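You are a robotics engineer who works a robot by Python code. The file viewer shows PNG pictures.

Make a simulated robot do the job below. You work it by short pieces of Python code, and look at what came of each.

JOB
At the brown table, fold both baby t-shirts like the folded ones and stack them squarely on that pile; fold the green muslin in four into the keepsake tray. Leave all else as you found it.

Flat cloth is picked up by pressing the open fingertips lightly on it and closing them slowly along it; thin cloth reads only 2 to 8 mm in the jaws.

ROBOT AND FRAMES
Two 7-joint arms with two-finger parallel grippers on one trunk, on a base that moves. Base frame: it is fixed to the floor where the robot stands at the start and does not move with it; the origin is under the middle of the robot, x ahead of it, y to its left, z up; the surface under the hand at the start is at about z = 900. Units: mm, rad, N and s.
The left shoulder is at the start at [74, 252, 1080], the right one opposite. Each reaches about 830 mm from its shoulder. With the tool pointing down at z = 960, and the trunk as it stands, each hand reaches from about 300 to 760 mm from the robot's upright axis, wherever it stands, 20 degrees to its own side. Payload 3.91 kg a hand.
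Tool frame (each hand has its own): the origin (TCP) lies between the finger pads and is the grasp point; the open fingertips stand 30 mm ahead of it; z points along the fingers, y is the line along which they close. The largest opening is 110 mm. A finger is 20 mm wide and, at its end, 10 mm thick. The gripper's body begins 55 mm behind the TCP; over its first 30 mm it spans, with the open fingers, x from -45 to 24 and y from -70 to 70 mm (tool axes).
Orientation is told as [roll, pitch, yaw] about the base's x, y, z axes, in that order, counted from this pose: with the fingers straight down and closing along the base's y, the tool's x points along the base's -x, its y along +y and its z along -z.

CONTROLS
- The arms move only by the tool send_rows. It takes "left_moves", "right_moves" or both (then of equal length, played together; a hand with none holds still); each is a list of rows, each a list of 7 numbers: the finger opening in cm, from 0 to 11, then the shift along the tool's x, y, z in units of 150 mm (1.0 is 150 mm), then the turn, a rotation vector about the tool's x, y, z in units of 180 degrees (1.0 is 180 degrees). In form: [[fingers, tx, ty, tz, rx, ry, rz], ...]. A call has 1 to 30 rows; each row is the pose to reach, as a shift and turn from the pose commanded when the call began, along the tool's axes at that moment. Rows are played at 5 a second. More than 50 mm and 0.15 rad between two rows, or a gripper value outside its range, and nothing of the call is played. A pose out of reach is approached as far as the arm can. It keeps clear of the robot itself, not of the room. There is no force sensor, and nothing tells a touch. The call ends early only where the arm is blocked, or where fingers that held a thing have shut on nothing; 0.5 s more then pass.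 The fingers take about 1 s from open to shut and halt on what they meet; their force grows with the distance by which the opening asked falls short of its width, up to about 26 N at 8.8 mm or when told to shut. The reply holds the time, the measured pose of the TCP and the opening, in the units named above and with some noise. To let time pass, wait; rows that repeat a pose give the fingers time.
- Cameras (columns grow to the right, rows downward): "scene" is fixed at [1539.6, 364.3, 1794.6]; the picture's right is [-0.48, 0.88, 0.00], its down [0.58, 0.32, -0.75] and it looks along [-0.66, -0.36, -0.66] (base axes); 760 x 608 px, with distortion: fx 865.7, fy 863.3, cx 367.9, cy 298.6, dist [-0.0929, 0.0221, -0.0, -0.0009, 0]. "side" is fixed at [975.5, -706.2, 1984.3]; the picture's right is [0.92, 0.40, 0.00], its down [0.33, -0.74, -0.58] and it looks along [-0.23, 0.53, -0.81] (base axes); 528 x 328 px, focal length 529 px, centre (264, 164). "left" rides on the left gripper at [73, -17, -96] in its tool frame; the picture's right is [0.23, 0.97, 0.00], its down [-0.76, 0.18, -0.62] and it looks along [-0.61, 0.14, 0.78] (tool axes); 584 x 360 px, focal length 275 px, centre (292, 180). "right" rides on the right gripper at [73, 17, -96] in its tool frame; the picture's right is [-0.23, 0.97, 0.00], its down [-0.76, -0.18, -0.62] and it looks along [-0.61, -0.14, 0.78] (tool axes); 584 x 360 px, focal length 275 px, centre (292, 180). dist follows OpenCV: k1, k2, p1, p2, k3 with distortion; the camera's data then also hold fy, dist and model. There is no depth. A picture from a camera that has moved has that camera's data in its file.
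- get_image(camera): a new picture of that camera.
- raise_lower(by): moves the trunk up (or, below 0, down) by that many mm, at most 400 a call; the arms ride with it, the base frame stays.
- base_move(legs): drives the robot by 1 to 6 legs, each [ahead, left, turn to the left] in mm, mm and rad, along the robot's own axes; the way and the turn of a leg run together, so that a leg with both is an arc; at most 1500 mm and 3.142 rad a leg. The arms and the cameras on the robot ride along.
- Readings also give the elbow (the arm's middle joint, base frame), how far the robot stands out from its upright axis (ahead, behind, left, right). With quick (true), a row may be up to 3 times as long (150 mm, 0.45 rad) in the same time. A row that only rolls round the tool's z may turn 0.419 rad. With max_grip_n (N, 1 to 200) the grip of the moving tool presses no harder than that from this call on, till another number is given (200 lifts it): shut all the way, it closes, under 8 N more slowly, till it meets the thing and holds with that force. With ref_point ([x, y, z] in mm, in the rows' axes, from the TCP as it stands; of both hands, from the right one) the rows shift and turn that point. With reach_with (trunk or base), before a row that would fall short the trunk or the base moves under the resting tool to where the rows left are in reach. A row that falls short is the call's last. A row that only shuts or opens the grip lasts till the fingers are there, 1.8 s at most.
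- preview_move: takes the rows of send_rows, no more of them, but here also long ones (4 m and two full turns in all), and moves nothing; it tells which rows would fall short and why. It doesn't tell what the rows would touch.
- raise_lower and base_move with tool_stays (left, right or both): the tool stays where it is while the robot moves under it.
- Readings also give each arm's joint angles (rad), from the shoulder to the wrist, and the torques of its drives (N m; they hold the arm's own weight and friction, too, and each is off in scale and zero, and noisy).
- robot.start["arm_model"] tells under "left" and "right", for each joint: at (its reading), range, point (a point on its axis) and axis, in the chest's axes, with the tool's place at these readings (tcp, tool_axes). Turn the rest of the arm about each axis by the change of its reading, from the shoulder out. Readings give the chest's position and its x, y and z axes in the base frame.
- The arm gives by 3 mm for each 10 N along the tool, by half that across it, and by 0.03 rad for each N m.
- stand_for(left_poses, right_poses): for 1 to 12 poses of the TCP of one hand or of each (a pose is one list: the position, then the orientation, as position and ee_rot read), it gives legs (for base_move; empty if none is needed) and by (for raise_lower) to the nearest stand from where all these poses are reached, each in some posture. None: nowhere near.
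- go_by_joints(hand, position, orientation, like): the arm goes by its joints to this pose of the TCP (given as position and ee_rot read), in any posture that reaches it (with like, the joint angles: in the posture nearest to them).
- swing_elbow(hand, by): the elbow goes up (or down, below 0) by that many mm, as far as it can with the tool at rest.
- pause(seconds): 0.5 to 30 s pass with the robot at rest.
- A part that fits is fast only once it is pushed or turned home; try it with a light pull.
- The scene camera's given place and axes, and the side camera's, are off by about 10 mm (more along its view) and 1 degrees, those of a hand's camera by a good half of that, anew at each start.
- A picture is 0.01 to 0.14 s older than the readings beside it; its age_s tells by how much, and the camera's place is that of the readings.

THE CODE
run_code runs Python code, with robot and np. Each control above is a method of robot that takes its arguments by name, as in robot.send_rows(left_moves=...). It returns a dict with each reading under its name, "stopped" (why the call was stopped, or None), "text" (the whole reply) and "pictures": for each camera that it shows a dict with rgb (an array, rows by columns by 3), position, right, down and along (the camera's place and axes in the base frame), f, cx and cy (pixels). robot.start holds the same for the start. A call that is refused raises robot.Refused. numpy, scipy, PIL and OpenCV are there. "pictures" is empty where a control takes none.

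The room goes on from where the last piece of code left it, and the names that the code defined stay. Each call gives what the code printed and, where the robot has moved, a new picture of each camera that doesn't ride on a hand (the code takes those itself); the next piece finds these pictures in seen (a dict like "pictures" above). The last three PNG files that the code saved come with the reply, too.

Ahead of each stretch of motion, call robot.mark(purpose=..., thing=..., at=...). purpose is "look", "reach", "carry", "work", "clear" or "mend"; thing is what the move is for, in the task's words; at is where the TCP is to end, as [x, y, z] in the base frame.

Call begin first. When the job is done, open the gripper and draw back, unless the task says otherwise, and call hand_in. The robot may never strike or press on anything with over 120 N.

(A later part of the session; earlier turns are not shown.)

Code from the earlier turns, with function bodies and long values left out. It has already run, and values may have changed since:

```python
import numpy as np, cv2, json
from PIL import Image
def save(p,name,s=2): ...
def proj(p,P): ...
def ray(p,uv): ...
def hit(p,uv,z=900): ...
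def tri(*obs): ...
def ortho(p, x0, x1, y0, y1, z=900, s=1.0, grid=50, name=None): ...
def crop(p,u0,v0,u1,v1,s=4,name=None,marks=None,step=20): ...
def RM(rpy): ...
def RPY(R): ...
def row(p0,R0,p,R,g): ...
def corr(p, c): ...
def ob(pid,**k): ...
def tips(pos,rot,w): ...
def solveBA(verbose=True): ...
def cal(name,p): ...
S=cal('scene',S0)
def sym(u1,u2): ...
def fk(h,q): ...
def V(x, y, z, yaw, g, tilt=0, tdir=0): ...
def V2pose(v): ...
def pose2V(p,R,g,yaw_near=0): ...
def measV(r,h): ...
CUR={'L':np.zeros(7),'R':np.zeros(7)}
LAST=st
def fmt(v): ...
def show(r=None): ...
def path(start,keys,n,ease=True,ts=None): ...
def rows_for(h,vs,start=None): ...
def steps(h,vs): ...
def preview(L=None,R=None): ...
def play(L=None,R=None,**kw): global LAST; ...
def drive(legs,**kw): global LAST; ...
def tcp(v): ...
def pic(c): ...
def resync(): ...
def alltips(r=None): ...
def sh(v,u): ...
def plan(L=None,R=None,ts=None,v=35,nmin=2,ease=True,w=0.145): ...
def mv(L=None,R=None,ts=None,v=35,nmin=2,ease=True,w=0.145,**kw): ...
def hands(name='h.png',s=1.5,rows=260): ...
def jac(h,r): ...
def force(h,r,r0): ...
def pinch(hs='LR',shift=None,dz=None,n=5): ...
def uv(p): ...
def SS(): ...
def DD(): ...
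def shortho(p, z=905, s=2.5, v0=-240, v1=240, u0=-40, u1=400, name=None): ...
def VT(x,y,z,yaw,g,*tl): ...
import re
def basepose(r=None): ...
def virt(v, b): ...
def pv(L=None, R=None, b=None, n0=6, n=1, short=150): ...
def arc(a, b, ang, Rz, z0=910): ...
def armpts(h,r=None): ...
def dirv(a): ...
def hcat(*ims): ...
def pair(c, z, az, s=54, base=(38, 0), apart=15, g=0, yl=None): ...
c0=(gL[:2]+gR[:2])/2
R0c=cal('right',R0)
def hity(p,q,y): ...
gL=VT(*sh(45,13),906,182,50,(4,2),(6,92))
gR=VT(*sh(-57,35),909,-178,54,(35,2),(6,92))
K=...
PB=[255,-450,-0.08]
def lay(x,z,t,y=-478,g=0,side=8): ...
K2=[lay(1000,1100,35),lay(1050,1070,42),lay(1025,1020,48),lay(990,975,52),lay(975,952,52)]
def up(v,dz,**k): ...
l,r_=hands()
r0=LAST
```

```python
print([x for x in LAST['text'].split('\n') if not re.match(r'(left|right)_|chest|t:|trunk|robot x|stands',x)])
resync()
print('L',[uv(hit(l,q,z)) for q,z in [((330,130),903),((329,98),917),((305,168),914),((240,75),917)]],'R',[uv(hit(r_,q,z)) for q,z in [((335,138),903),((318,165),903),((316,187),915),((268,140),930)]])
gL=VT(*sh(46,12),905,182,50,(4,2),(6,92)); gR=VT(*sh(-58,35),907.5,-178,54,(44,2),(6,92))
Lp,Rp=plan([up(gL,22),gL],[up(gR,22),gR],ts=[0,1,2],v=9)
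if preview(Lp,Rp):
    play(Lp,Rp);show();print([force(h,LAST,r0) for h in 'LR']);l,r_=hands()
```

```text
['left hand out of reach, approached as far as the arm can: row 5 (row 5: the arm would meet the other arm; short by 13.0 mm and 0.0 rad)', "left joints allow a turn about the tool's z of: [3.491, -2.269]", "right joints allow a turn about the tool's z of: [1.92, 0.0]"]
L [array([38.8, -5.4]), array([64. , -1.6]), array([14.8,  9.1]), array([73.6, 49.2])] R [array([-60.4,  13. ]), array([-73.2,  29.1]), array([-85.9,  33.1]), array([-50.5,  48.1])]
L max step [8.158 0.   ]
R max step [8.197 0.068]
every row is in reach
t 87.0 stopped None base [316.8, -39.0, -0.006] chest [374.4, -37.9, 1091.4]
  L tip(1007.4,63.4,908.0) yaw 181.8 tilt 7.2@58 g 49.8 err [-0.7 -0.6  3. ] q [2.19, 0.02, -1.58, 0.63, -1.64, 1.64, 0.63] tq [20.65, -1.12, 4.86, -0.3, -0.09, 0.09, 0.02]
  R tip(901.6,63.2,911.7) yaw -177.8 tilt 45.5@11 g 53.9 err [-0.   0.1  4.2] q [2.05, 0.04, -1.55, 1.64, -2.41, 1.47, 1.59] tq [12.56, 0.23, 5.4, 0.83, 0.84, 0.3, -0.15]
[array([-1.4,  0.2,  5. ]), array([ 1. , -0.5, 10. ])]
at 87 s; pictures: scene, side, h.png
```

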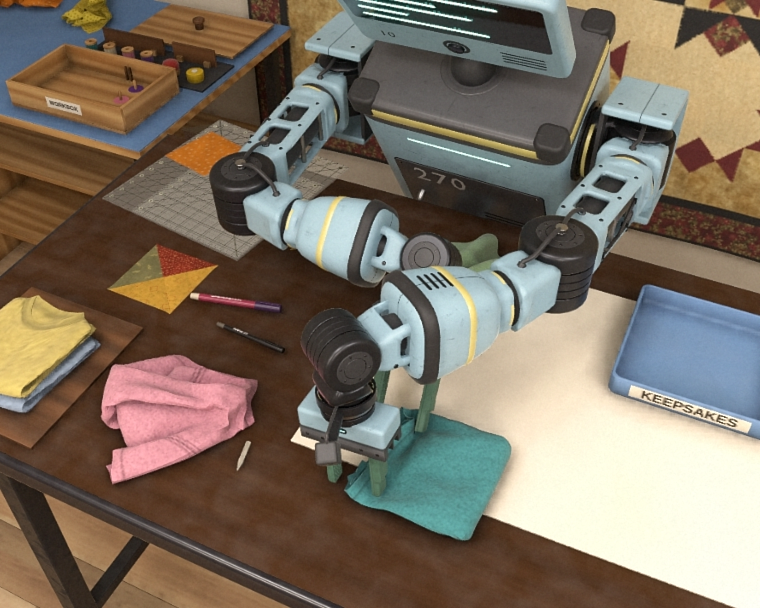

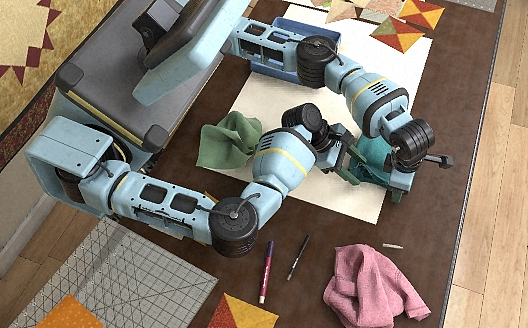

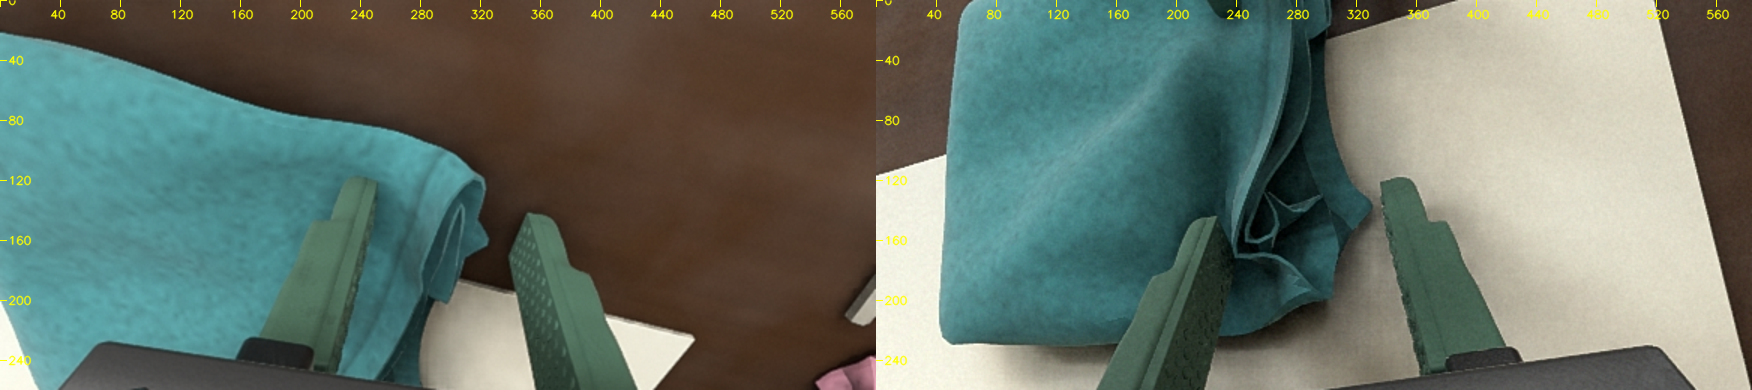

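```python
robot.mark(purpose='carry',thing='folded teal t-shirt',at=[975,-478,975])
pinch(shift={'L':17*dirv(92),'R':17*dirv(92)},dz={'L':-2,'R':-2},n=7);show()
l,r_=hands('b.png')
a,b=CUR['L'].copy(),CUR['R'].copy()
def off(v,dx=0,dy=0,dz=0,g=None):
    v=np.array(v).copy(); v[:3]+=[dx,dy,dz]
    if g is not None: v[6]=g
    return v
mv([off(a,0,8,55)],[off(b,0,8,55)],v=16);show();l,r_=hands()
```

```text
t 89.1 stopped None base [316.8, -39.0, -0.006] chest [373.4, -38.7, 1091.3]
  L tip(1006.2,78.5,909.1) yaw 181.7 tilt 7.0@57 g 7.3 err [-1.3 -2.5  6.1] q [2.19, 0.08, -1.58, 0.69, -1.64, 1.64, 0.64] tq [17.95, 0.96, 3.82, 0.05, -0.35, 0.23, 0.01]
  R tip(900.7,78.1,913.6) yaw -177.6 tilt 45.8@10 g 7.6 err [-0.3 -1.9  8.1] q [2.05, -0.01, -1.55, 1.58, -2.42, 1.47, 1.58] tq [10.19, -1.41, 4.43, 0.33, 1.62, -0.32, -0.03]
t 90.5 stopped None base [316.8, -39.0, -0.006] chest [375.3, -37.8, 1091.9]
  L tip(1007.1,88.3,957.9) yaw 181.8 tilt 6.9@59 g 5.7 err [-0.5 -0.7 -0.1] q [2.26, 0.07, -1.56, 0.65, -1.62, 1.71, 0.6] tq [24.2, -0.24, 5.43, 0.04, -0.28, 0.15, 0.03]
  R tip(900.5,87.8,960.8) yaw -177.4 tilt 44.8@10 g 5.7 err [-0.5 -0.2  0.3] q [2.13, -0.04, -1.49, 1.54, -2.32, 1.52, 1.53] tq [16.78, 0.61, 9.13, 0.42, -0.65, -0.11, 0.08]
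at 91 s; pictures: scene, side, b.png, h.png
```

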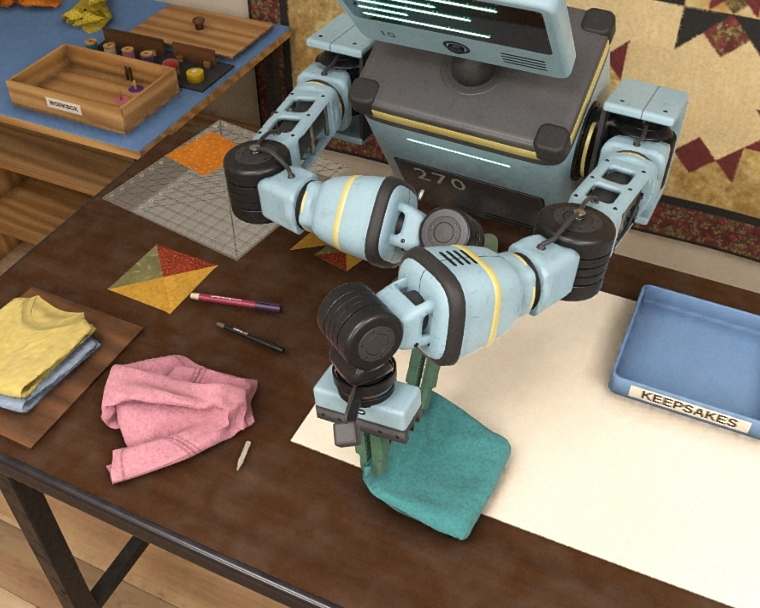

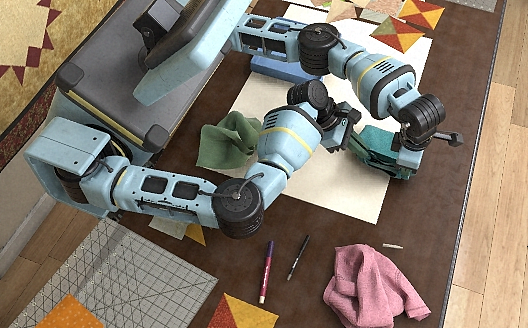

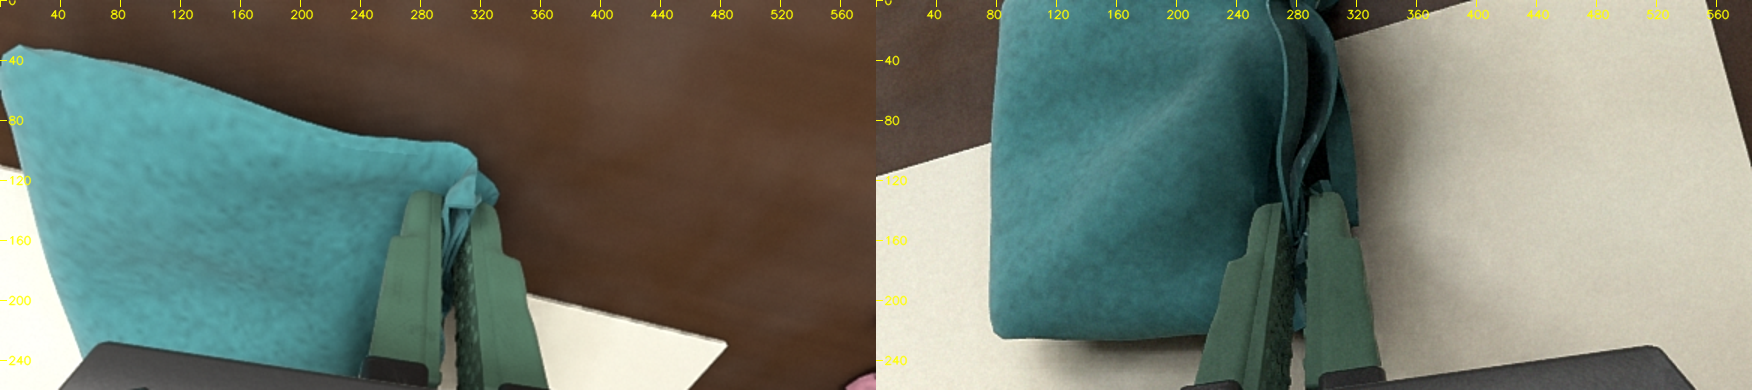

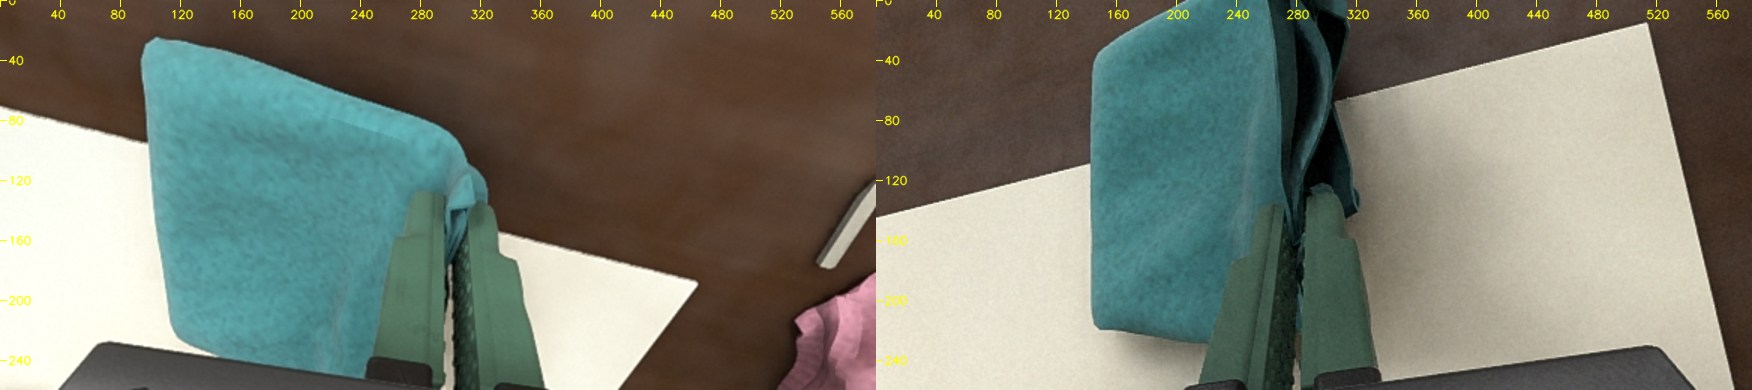

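```python
c1=(CUR['L'][:2]+CUR['R'][:2])/2; s1=np.linalg.norm(CUR['L'][:2]-CUR['R'][:2])/2; print(c1,s1)
def pair2(c,z,az,tl,tr_,fwd=0,g=0,s=None,dzr=2):
    # az: azimuth right->left; tl,tr_: lean along az; fwd: lean toward az-90
    d=dirv(az); s=s or s1
    return VT(*(np.array(c)+s*d),z,az+182,g,(tl,az),(fwd,az-90)),VT(*(np.array(c)-s*d),z+dzr,az-178,g,(tr_,az),(fwd,az-90))
K=[pair2(c1+[-6,22],1020,0,5,45,-4),pair2(c1+[-22,10],1070,8,6,44,0),pair2(c1+[-36,-70],1094,48,2,38,10),pair2(c1+[-44,-165],1102,88,-2,34,22)]
Lp,Rp=plan([k[0] for k in K],[k[1] for k in K],ts=[0,6,11,21,31],v=28);print(len(Lp))
if preview(Lp,Rp):
    play(Lp,Rp);show();l,r_=hands()
```

```text
[954.28395856  88.54339406] 53.257799716332606
22
L max step [19.478  0.141]
R max step [24.557  0.132]
every row is in reach
t 95.5 stopped None base [316.8, -38.9, -0.004] chest [375.5, -38.0, 1090.4]
  L tip(912.3,-23.4,1102.8) yaw 270.0 tilt 21.9@-8 g 5.7 err [ 0.1 -0.2  0.8] q [2.5, 0.2, -1.43, 1.32, -1.58, 1.67, 2.7] tq [19.52, 1.41, 8.09, -1.28, -0.37, -0.08, 0.01]
  R tip(908.0,-130.7,1103.7) yaw -89.2 tilt 41.1@55 g 5.5 err [-0.4 -1.  -0.3] q [2.17, 0.63, -1.06, 1.67, -1.53, 1.39, -0.52] tq [17.03, 0.33, 8.69, -0.13, 0.08, -0.68, 0.09]
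at 96 s; pictures: scene, side, h.png
```

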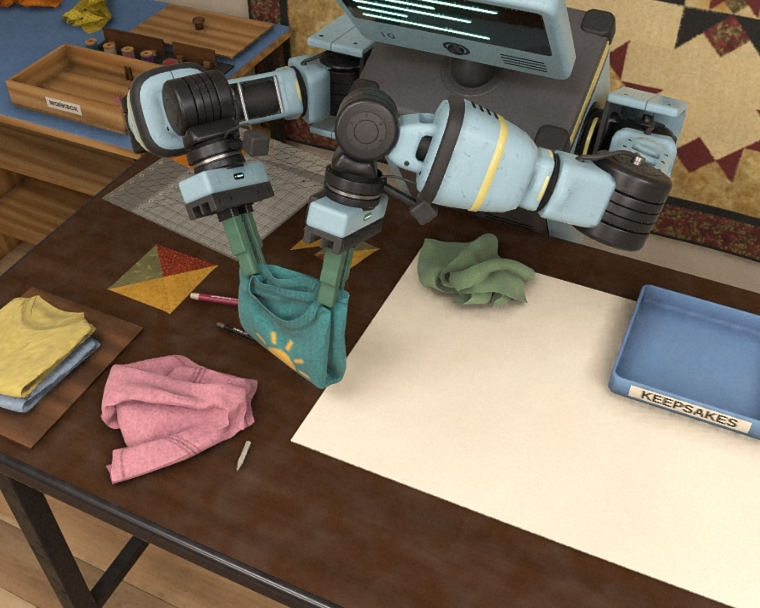

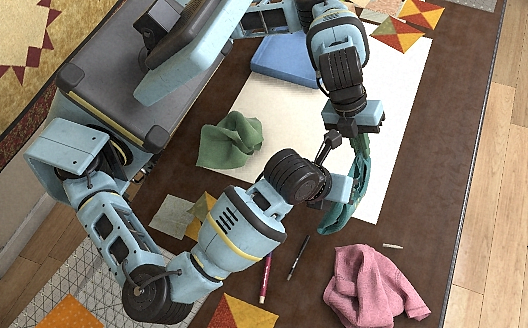

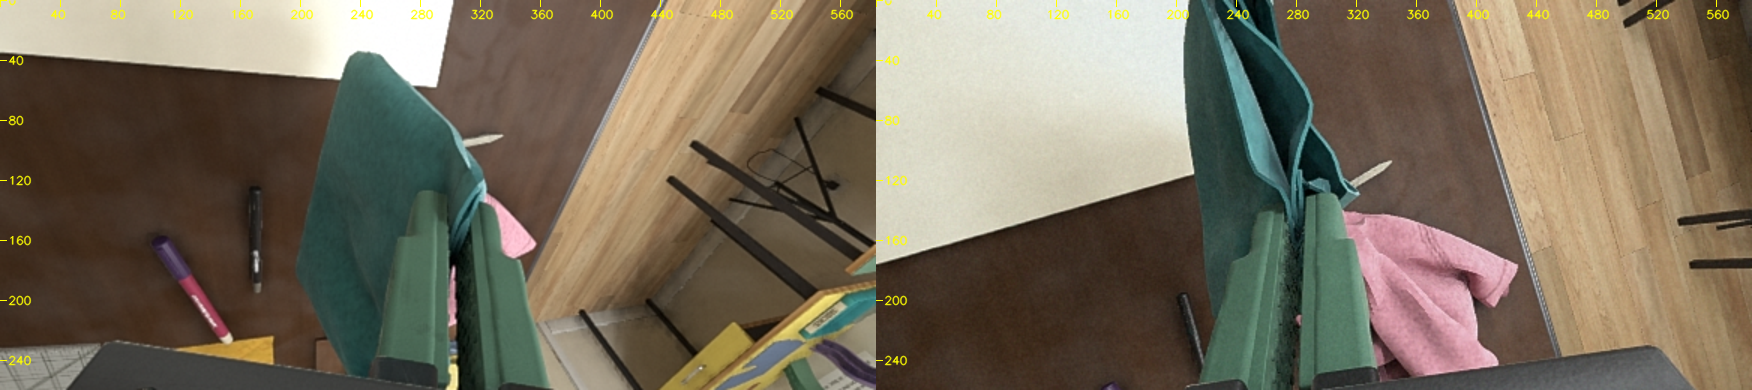

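```python
s_=SS();d_=DD()
print('bottom R',tri((s_,(243,337)),(d_,(322,233)),(l,(199,178))),'bottom L',tri((s_,(323,386)),(l,(243,37))))
f=hit(S,(279,143),0);print('blue leg foot',f.round(0))
for z in (750,800,850,900,950): print(z,hit(S,(273,52),z).round(0),hit(S,(290,30),z).round(0),hit(S,(139,153),z).round(0))
print('tri',tri((S,(290,31)),(R0c,(10,5))) )
crop(s_,200,220,400,400,4,'a.png')
```

```text
bottom R (array([ 884.8, -169.4,  965.7]), [12.7, 9.4, 5.2]) bottom L (array([917.8, -26.4, 954.1]), [10.4, 10.4])
blue leg foot [ -804. -1266.     0.]
750 [-197. -836.  750.] [-330. -865.  750.] [ 348. -847.  750.]
800 [-114. -779.  800.] [-240. -806.  800.] [ 406. -789.  800.]
850 [ -31. -721.  850.] [-151. -747.  850.] [ 463. -731.  850.]
900 [  53. -664.  900.] [ -61. -689.  900.] [ 520. -673.  900.]
950 [ 136. -607.  950.] [  28. -630.  950.] [ 577. -615.  950.]
tri (array([ 314.6, -384.2, 1069.8]), [68.2, 68.2])
at 96 s; pictures: a.png
```

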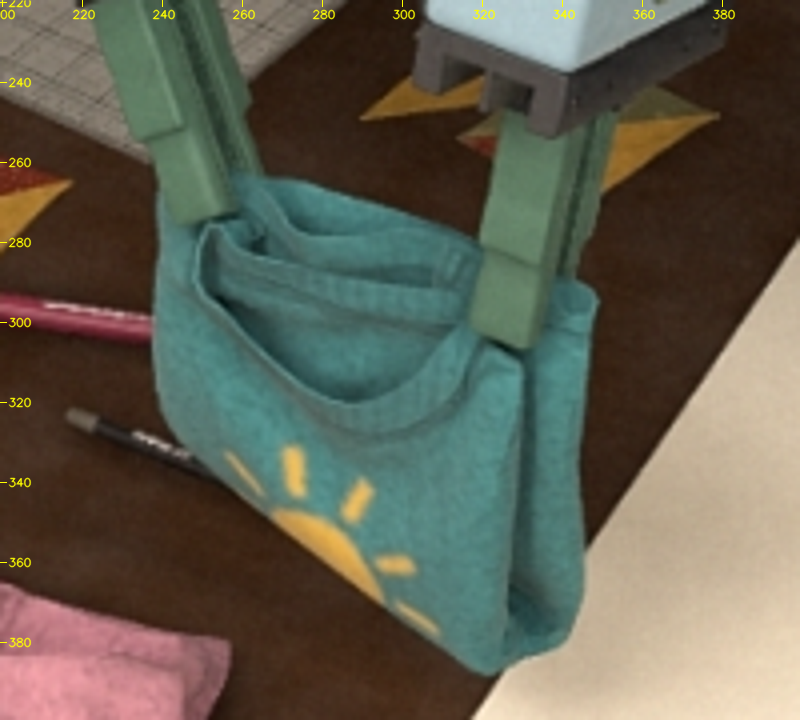

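```python
def drive_to(x,y,th,**kw):
    b=basepose(); d=np.array([x-b[0],y-b[1]]); dth=th-b[2]
    # a leg with a turn is an arc: body-frame velocity is constant
    c,s=np.cos(b[2]),np.sin(b[2]); d=np.array([c*d[0]+s*d[1],-s*d[0]+c*d[1]])
    if abs(dth)>1e-3:
        A=np.array([[np.sin(dth),-(1-np.cos(dth))],[1-np.cos(dth),np.sin(dth)]])/dth; d=np.linalg.solve(A,d)
    r=drive([[float(d[0]),float(d[1]),float(dth)]],**kw); resync(); return r
robot.mark(purpose='carry',thing='folded teal t-shirt',at=[800,-530,1130])
drive_to(255,-425,-0.06);show();l,r_=hands(rows=300)
```

```text
!! t: 102.8
left_position: [859.9, -325.9, 1130.2]
left_ee_rot: [0.377, -0.052, -1.622]
left_gripper_width: 5.7
left_joint angles: [2.496, 0.195, -1.424, 1.318, -1.58, 1.667, 2.7]
left_joint torques: [19.12, 0.48, 7.62, -1.44, -0.49, -0.04, -0.03]
left_elbow: [667.9, -48.0, 1208.2]
right_position: [851.3, -450.6, 1126.3]
right_ee_rot: [0.468, 0.565, -1.457]
right_gripper_width: 5.5
right_joint angles: [2.169, 0.632, -1.059, 1.665, -1.536, 1.393, -0.522]
right_joint torques: [17.14, 0.28, 8.87, -0.11, 0.07, -0.68, 0.01]
right_elbow: [617.0, -761.0, 1110.0]
trunk travel left (down, up): [-344.0, 17
t 102.8 stopped stopped in leg 1: the robot was blocked (the scanner: something stands in the base's way); the commanded pose is now the measured one base [275.7, -320.3, -0.037] chest [333.4, -323.3, 1090.3]
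  L tip(870.9,-327.9,1102.3) yaw 267.6 tilt 21.8@-10 g 5.7 err [0. 0. 0.] q [2.5, 0.2, -1.42, 1.32, -1.58, 1.67, 2.7] tq [19.12, 0.48, 7.62, -1.44, -0.49, -0.04, -0.03]
  R tip(863.1,-434.8,1103.7) yaw -91.4 tilt 41.1@53 g 5.5 err [0. 0. 0.] q [2.17, 0.63, -1.06, 1.66, -1.54, 1.39, -0.52] tq [17.14, 0.28, 8.87, -0.11, 0.07, -0.68, 0.01]
at 103 s; pictures: scene, side, h.png
```

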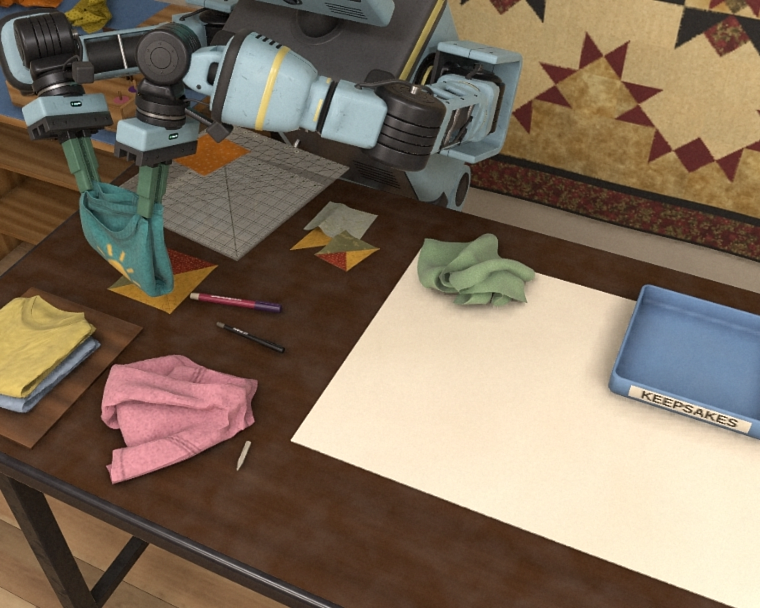

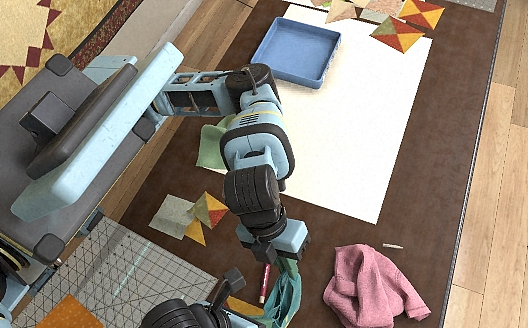

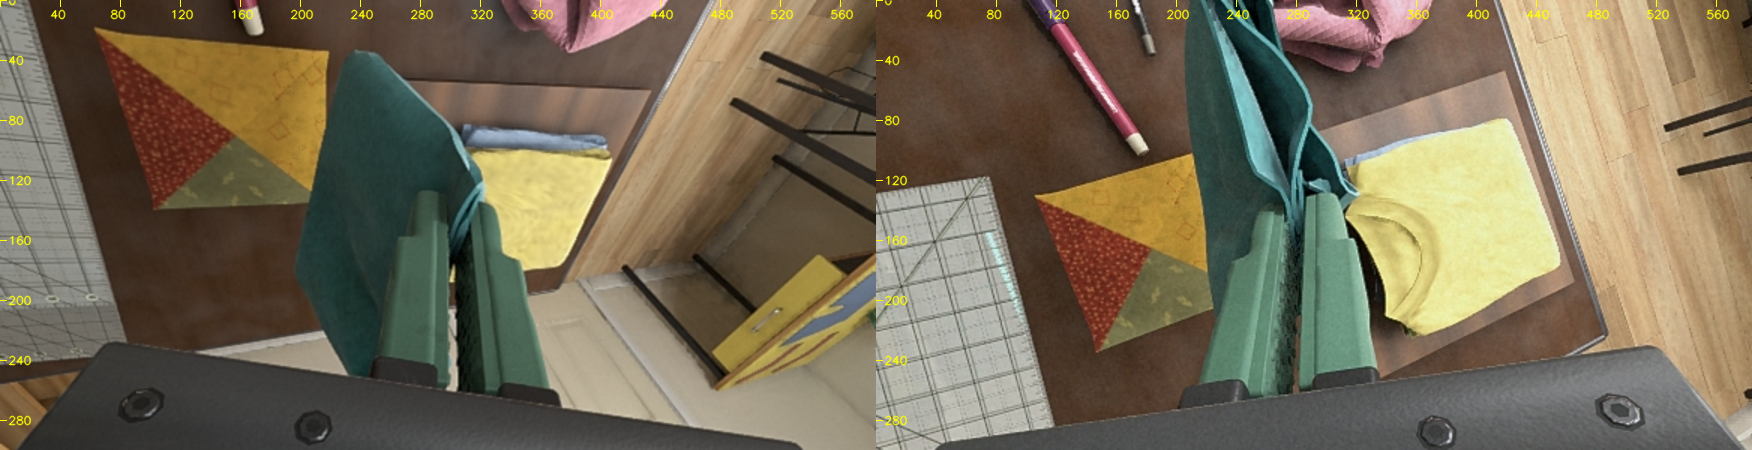

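```python
s_=SS()
for nm,o in [('collarL',[(S,(83,312)),(r_,(312,137))]),('collarR',[(S,(37.5,294.5)),(r_,(339,209))]),('farL',[(S,(21,393)),(r_,(420,80)),(l,(407,103))]),('shR',[(S,(14,298)),(r_,(357,222))]),('farR',[(r_,(455,176)),(l,(374,176))]),('board',[(S,(31,447.5)),(r_,(419,47)),(l,(434,59))])]:
    print(nm,tri(*o))
print([hit(r_,q,932).round(0).tolist() for q in [(455,176),(420,80),(357,222),(328,106)]])
a=ortho(r_,860,1160,-640,-320,z=933,s=2.2);b=ortho(S,860,1160,-640,-320,z=933,s=2.2)
Image.fromarray(hcat(a,b)).save('a.png')
print('bottomL',tri((s_,(158,296)),(l,(243,37))),'R',tri((s_,(82,233)),(l,(199,178))))
```

```text
collarL (array([ 939.6, -428.9,  939.6]), [2.6, 2.6])
collarR (array([ 942.3, -519.5,  939.2]), [1.1, 1.1])
farL (array([1107.2, -394.3,  942.6]), [3.2, 7.4, 8.7])
shR (array([ 962.3, -546.3,  936.3]), [3.7, 3.7])
farR (array([1134.3, -540.7,  927.1]), [5.5, 5.5])
board (array([1153.6, -344.2,  908.5]), [2.9, 7.2, 8.5])
[[1122.0, -539.0, 932.0], [1112.0, -400.0, 932.0], [962.0, -544.0, 932.0], [973.0, -397.0, 932.0]]
bottomL (array([ 876.8, -327.1,  958.9]), [8.4, 8.4]) R (array([ 835.2, -494.7,  972.3]), [21.0, 21.0])
at 103 s; pictures: a.png
```

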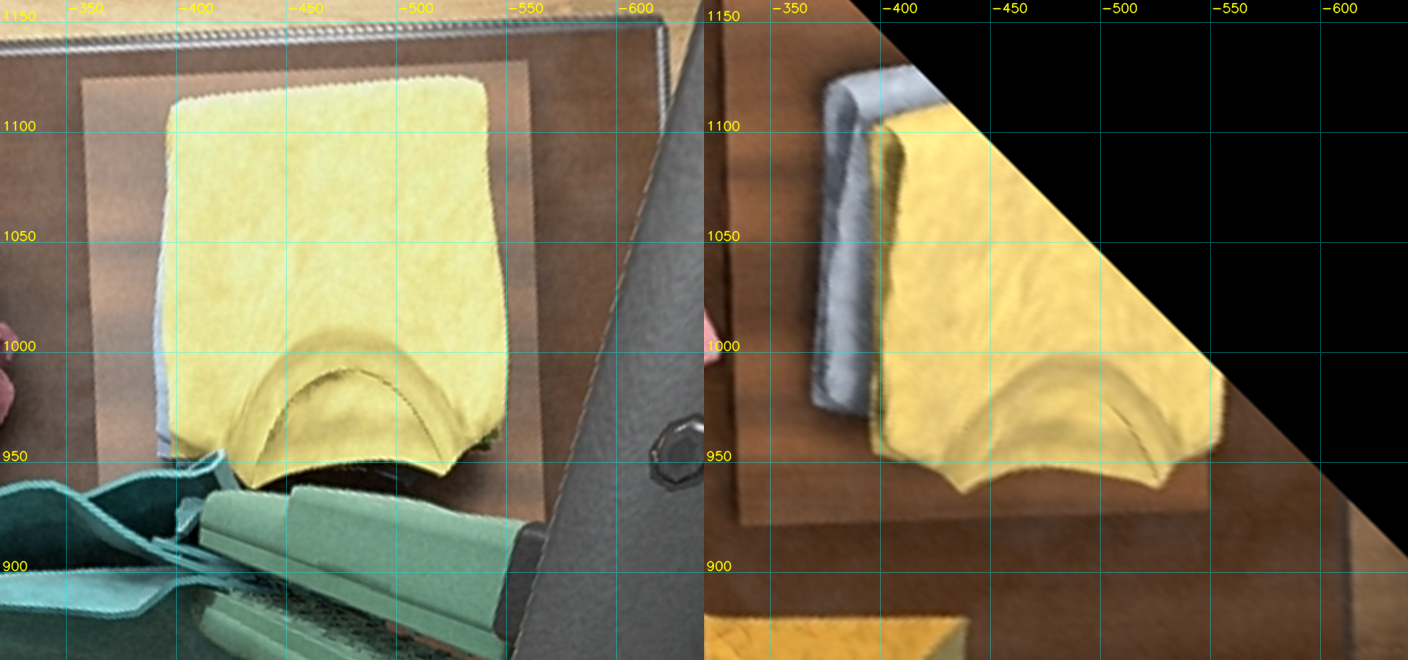

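```python
def lay(x,z,f,y=-465,az=93,tl=-6,tr_=28,g=0): return pair2([x,y],z,az,tl,tr_,f,g=g)
K=[lay(960,1112,40,y=-425,az=90,tl=-4,tr_=31),lay(1060,1100,60,y=-463),lay(1072,1076,62,y=-463),lay(1045,1040,60),lay(1005,990,56),lay(974,957,52)]
print(pv([k[0] for k in K],[k[1] for k in K],n0=4,n=4,short=300))
Lp,Rp=plan([k[0] for k in K[:2]],[k[1] for k in K[:2]],v=30,ts=[0,1,2]);print(len(Lp))
if preview(Lp,Rp):
    robot.mark(purpose='carry',thing='folded teal t-shirt',at=tcp(K[-1][0]))
    play(Lp,Rp);show();l,r_=hands(rows=300)
```

```text
every row is in reach
9
L max step [26.308  0.094]
R max step [28.114  0.088]
every row is in reach
t 105.2 stopped None base [275.6, -320.3, -0.037] chest [333.2, -323.3, 1090.3]
  L tip(1056.2,-411.7,1099.1) yaw 274.6 tilt 59.8@-3 g 5.7 err [-1.  -1.9 -0.9] q [2.39, -0.17, -1.64, 0.75, -2.18, 1.08, 2.79] tq [22.48, 2.16, 5.97, -1.03, -0.84, -0.28, 0.1]
  R tip(1062.8,-514.7,1103.6) yaw -84.5 tilt 67.0@28 g 5.3 err [0.  1.5 1.6] q [2.03, 0.56, -1.06, 1.24, -1.91, 0.82, -1.07] tq [20.85, 1.22, 8.36, 2.45, -0.03, -0.88, 0.09]
at 106 s; pictures: scene, side, h.png
```

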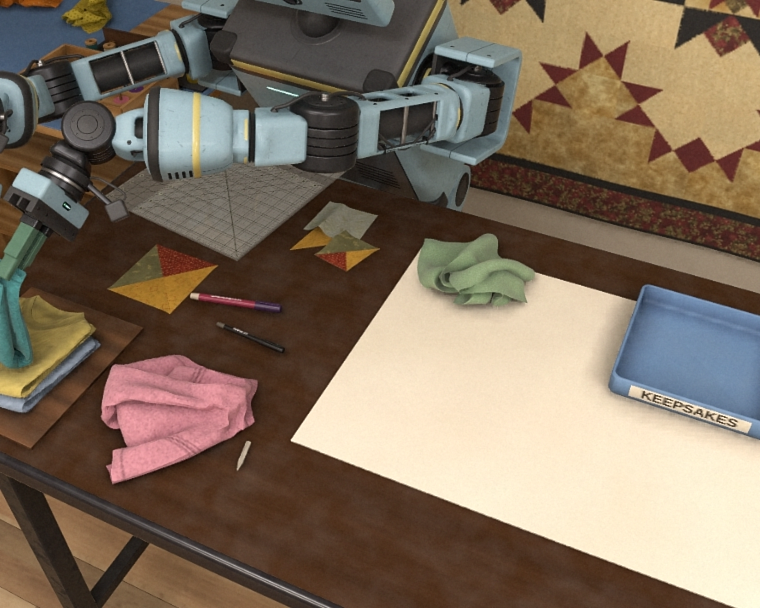

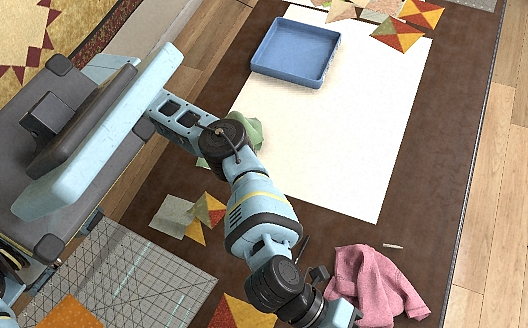

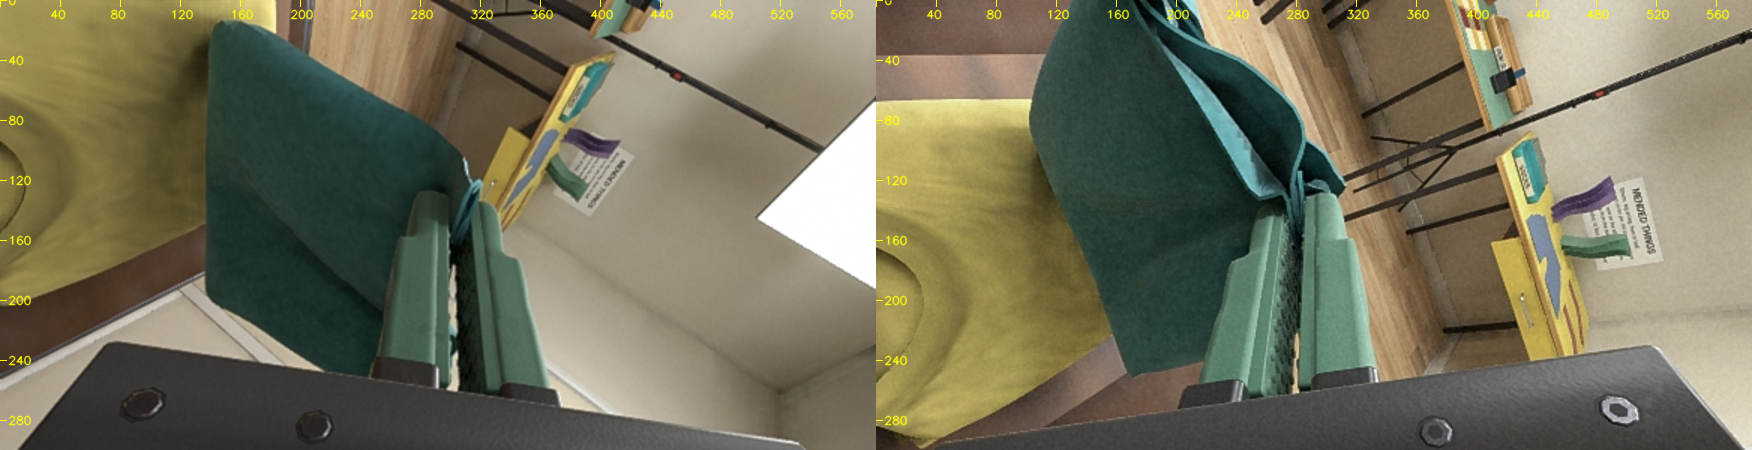

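```python
s_=SS()
print('bl',tri((s_,(22,366)),(l,(146,20))),tri((s_,(26,362)),(l,(143,22)),(r_,(104,85))),'br',tri((l,(139,198)),(r_,(169,249))))
```

```text
bl (array([1076.1, -409.8,  959.8]), [4.7, 4.7]) (array([1065.7, -415.2,  954.5]), [4.5, 10.5, 10.1]) br (array([1045.3, -558.5,  972.5]), [8.4, 8.4])
at 106 s; pictures: none, as the robot has not moved
```

```python
def lay(x,z,f,y=-465,az=93,tl=-6,tr_=28,g=0,dzr=2): return pair2([x,y],z,az,tl,tr_,f,g=g,dzr=dzr)
K=[lay(1094,1094,68,y=-456,az=98,dzr=-5),lay(1094,1072,69,y=-456,az=98,dzr=-7),lay(1066,1036,66,y=-459,az=97,dzr=-4),lay(1024,996,62,y=-462,az=95,dzr=0)]
Lp,Rp=plan([k[0] for k in K],[k[1] for k in K],v=16,ts=[0,3.5,6,10,15]);print(len(Lp))
if preview(Lp,Rp):
    play(Lp,Rp);show();l,r_=hands(rows=300);crop(pic('scene'),0,250,160,450,4,'a.png')
```

```text
14
L max step [15.985  0.052]
R max step [15.751  0.045]
left hand would fall short: row 1, 2, 3, 4, 5, 6 (row 1: the arm would meet the robot's body; short by 3.0 mm and 0.017 rad; another posture of the arm reaches the last pose; with reach_with the robot looks for a place from which the rows are in reach)
at 107 s; pictures: scene, side
```

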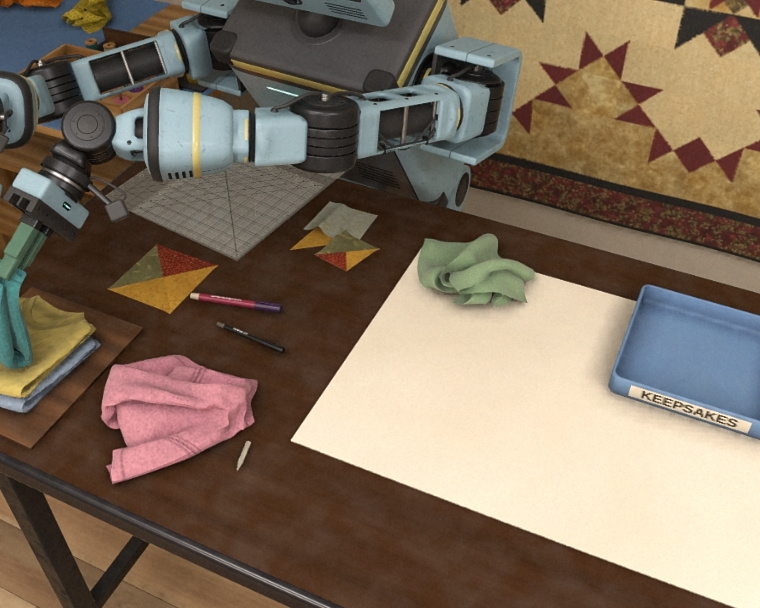

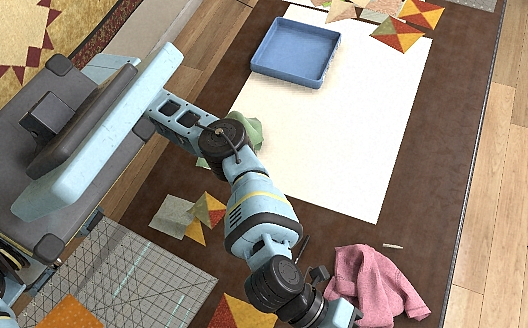

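```python
def lay(x,z,f,y=-465,az=93,tl=-12,tr_=28,g=0,dzr=2,yaz=93):
    a,b=pair2([x,y],z,yaz,tl,tr_,f,g=g,dzr=dzr); d=dirv(az)*s1
    a[:2]=np.array([x,y])+d; b[:2]=np.array([x,y])-d; return a,b
K=[lay(1094,1094,68,y=-456,az=98,dzr=-5,tl=-14),lay(1094,1072,69,y=-456,az=98,dzr=-7,tl=-14),lay(1066,1036,66,y=-459,az=97,dzr=-4),lay(1024,996,62,y=-462,az=95,dzr=0,tl=-8)]
Lp,Rp=plan([k[0] for k in K],[k[1] for k in K],v=16,ts=[0,3.5,6,10,15]);print(len(Lp))
if preview(Lp,Rp):
    play(Lp,Rp);show();l,r_=hands(rows=300);crop(pic('scene'),0,250,160,450,4,'a.png')
```

```text
14
L max step [15.979  0.061]
R max step [15.697  0.042]
every row is in reach
t 109.7 stopped None base [275.7, -320.3, -0.037] chest [333.2, -323.4, 1090.4]
  L tip(1017.7,-411.2,996.1) yaw 274.6 tilt 62.4@-5 g 5.7 err [-1.7 -2.2  0.1] q [2.08, -0.01, -1.46, 1.18, -2.66, 1.24, 3.01] tq [22.03, -1.16, 7.61, 1.11, -0.82, -0.06, -0.04]
  R tip(1030.3,-513.9,998.0) yaw -84.5 tilt 69.0@27 g 5.3 err [1.6 1.1 2. ] q [1.8, 0.69, -1.09, 1.51, -2.16, 0.65, -0.85] tq [18.35, 1.56, 9.52, 2.18, 0.07, -0.85, 0.0]
at 110 s; pictures: scene, side, h.png, a.png
```

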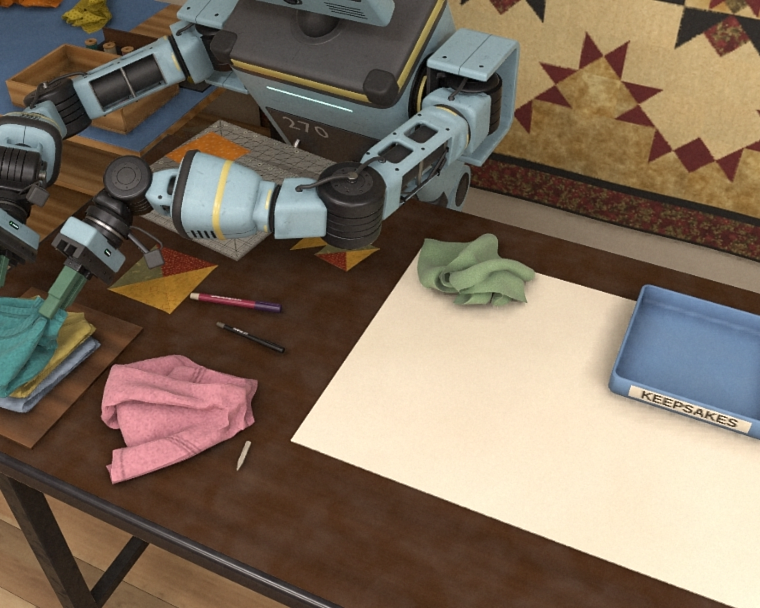

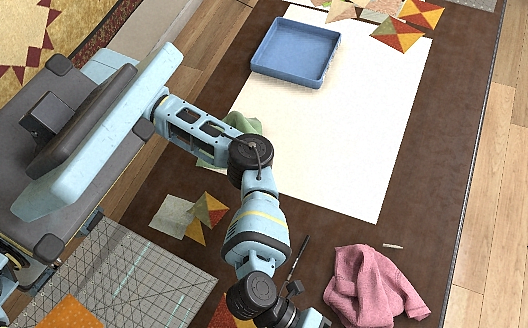

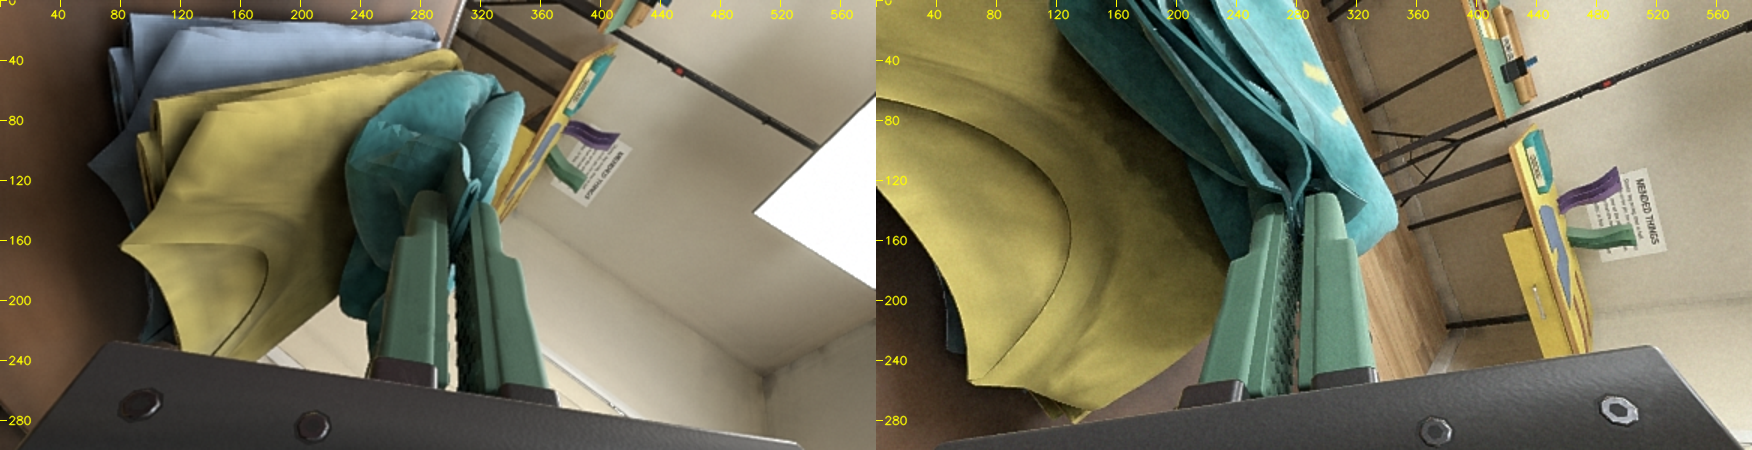

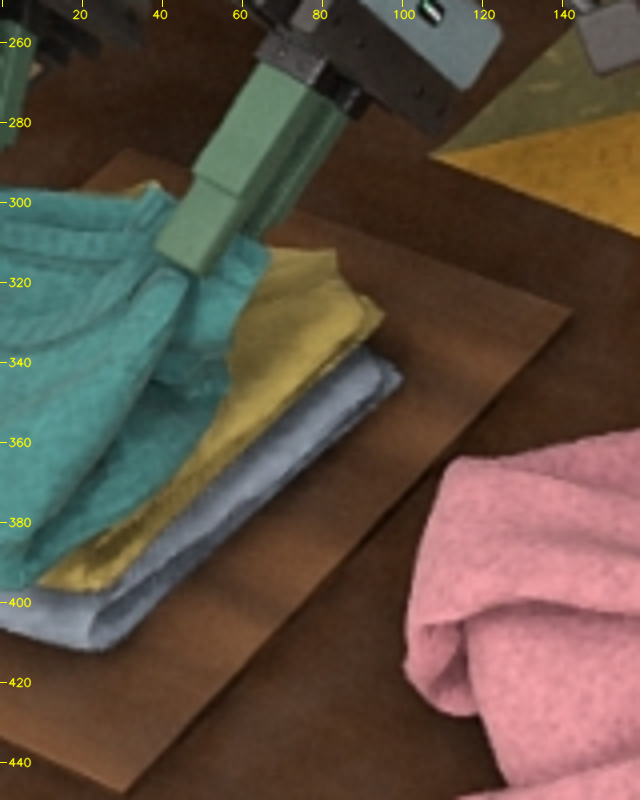

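```python
K=[lay(992,978,56,y=-457,az=97,tl=-5,tr_=31,yaz=91),lay(972,962,50,y=-458,az=97,tl=-2,tr_=34,yaz=91)]
Lp,Rp=plan([k[0] for k in K],[k[1] for k in K],v=14,ts=[0,3.6,6]);print(len(Lp))
if preview(Lp,Rp):
    play(Lp,Rp);show();l,r_=hands(rows=300);s_=pic('scene')
    Image.fromarray(hcat(crop(s_,0,250,160,450,3.2),ortho(s_,860,1160,-640,-320,z=950,s=2.1))).save('a.png')
```

```text
6
L max step [11.984  0.052]
R max step [11.232  0.051]
every row is in reach
t 111.3 stopped None base [275.7, -320.3, -0.037] chest [333.4, -323.4, 1090.4]
  L tip(963.4,-407.0,961.7) yaw 272.6 tilt 49.9@-2 g 5.7 err [-2.1 -1.8 -0.3] q [2.06, 0.0, -1.43, 1.3, -2.49, 1.44, 2.94] tq [21.41, -1.39, 8.49, 1.36, -0.89, 0.03, 0.01]
  R tip(980.1,-509.2,965.6) yaw -86.6 tilt 61.1@35 g 5.3 err [1.6 1.7 1.6] q [1.76, 0.77, -1.08, 1.63, -1.96, 0.76, -0.86] tq [17.12, 2.89, 9.65, 2.19, 0.07, -0.77, 0.04]
at 111 s; pictures: scene, side, h.png, a.png
```

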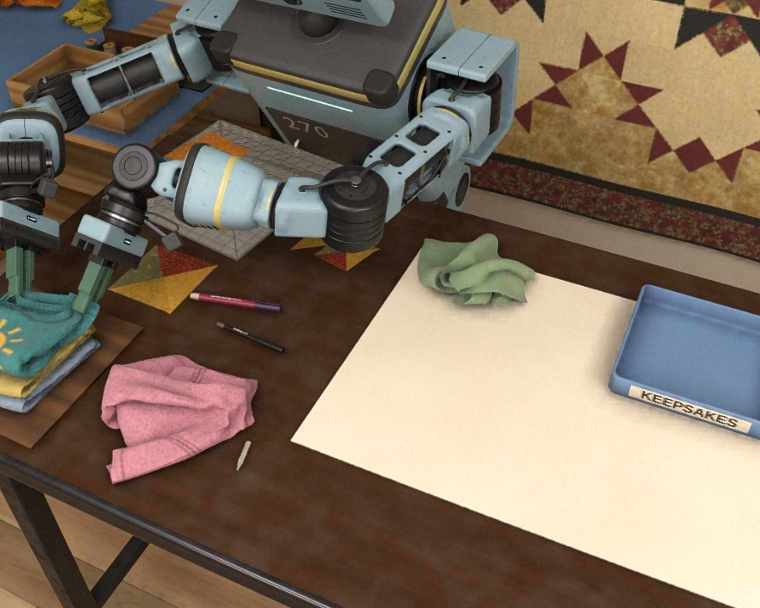

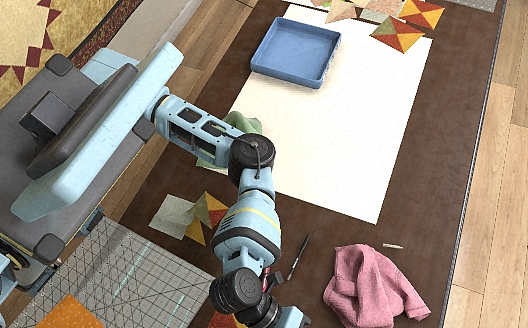

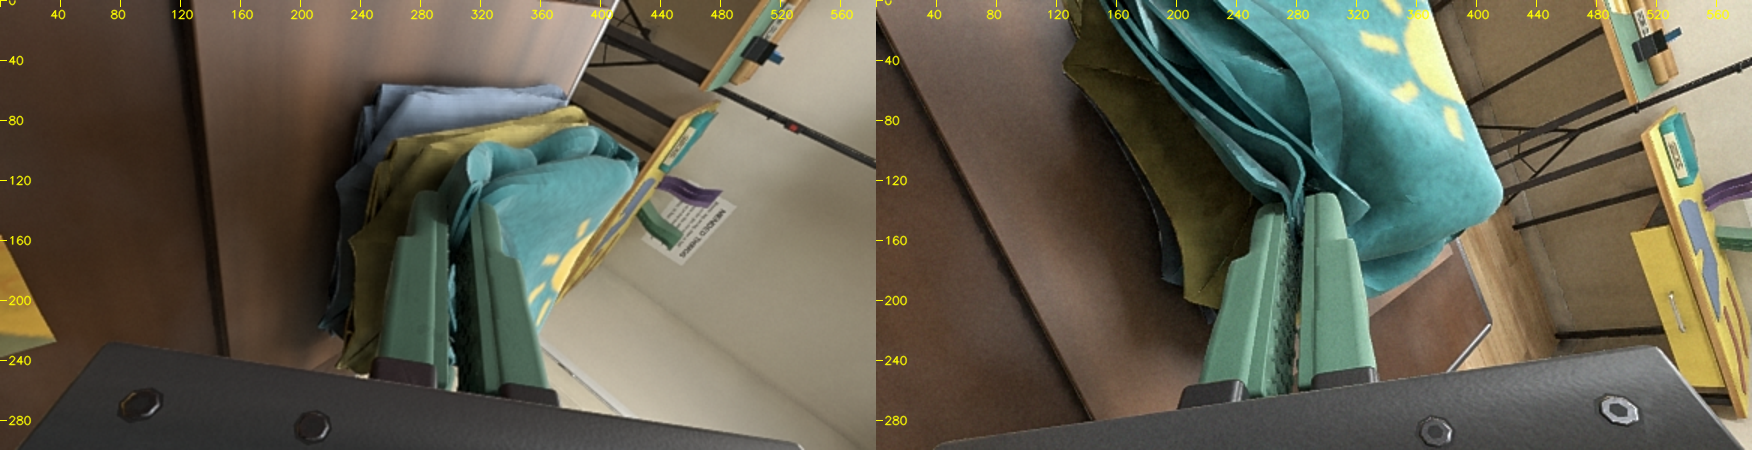

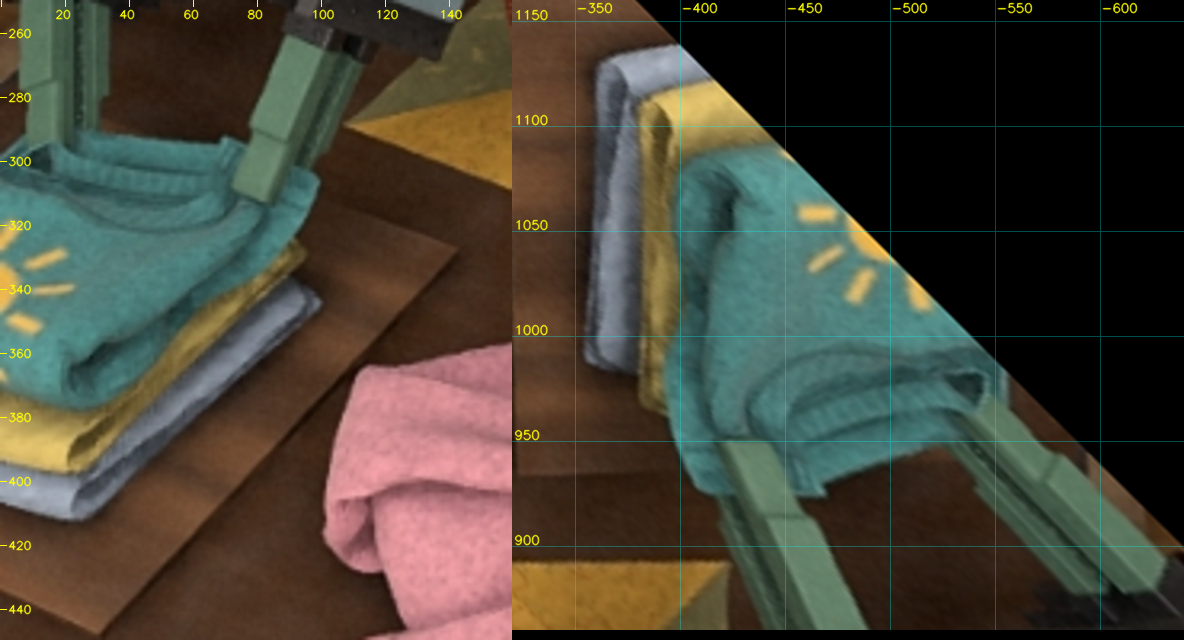

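```python
K=[lay(981,958,50,y=-460,az=95,tl=-2,tr_=34,yaz=91)]
mv([k[0] for k in K],[k[1] for k in K],v=6)
robot.mark(purpose='clear',thing='folded teal t-shirt',at=[860,-410,1060])
sq=[(981,963,50,18),(980,965,50,22),(970,966,50,22),(955,968,48,22),(938,973,46,22),(922,984,42,22),(908,1002,37,24),(898,1026,31,26),(892,1052,25,30)]
K=[lay(x,z,f,y=-460,az=95,tl=-2,tr_=34,yaz=91,g=g) for x,z,f,g in sq]
play([k[0] for k in K],[k[1] for k in K]);show();l,r_=hands(rows=300);s_=pic('scene')
Image.fromarray(hcat(crop(s_,0,250,160,450,3.2),ortho(r_,860,1160,-640,-320,z=958,s=2.1))).save('a.png')
```

```text
t 115.1 stopped None base [275.6, -320.3, -0.037] chest [333.3, -323.2, 1090.8]
  L tip(886.0,-407.0,1051.4) yaw 272.2 tilt 24.5@-5 g 29.7 err [-1.4 -0.  -0.6] q [2.23, -0.08, -1.17, 1.14, -2.03, 1.79, 2.76] tq [21.33, -0.16, 6.73, 1.58, -0.58, -0.08, 0.0]
  R tip(896.9,-512.8,1053.9) yaw -86.4 tilt 42.7@55 g 30.2 err [ 0.3  0.3 -0.1] q [2.02, 0.76, -1.01, 1.58, -1.49, 1.33, -0.87] tq [16.95, 1.5, 9.29, 1.09, 0.23, -0.75, 0.11]
at 115 s; pictures: scene, side, h.png, a.png
```

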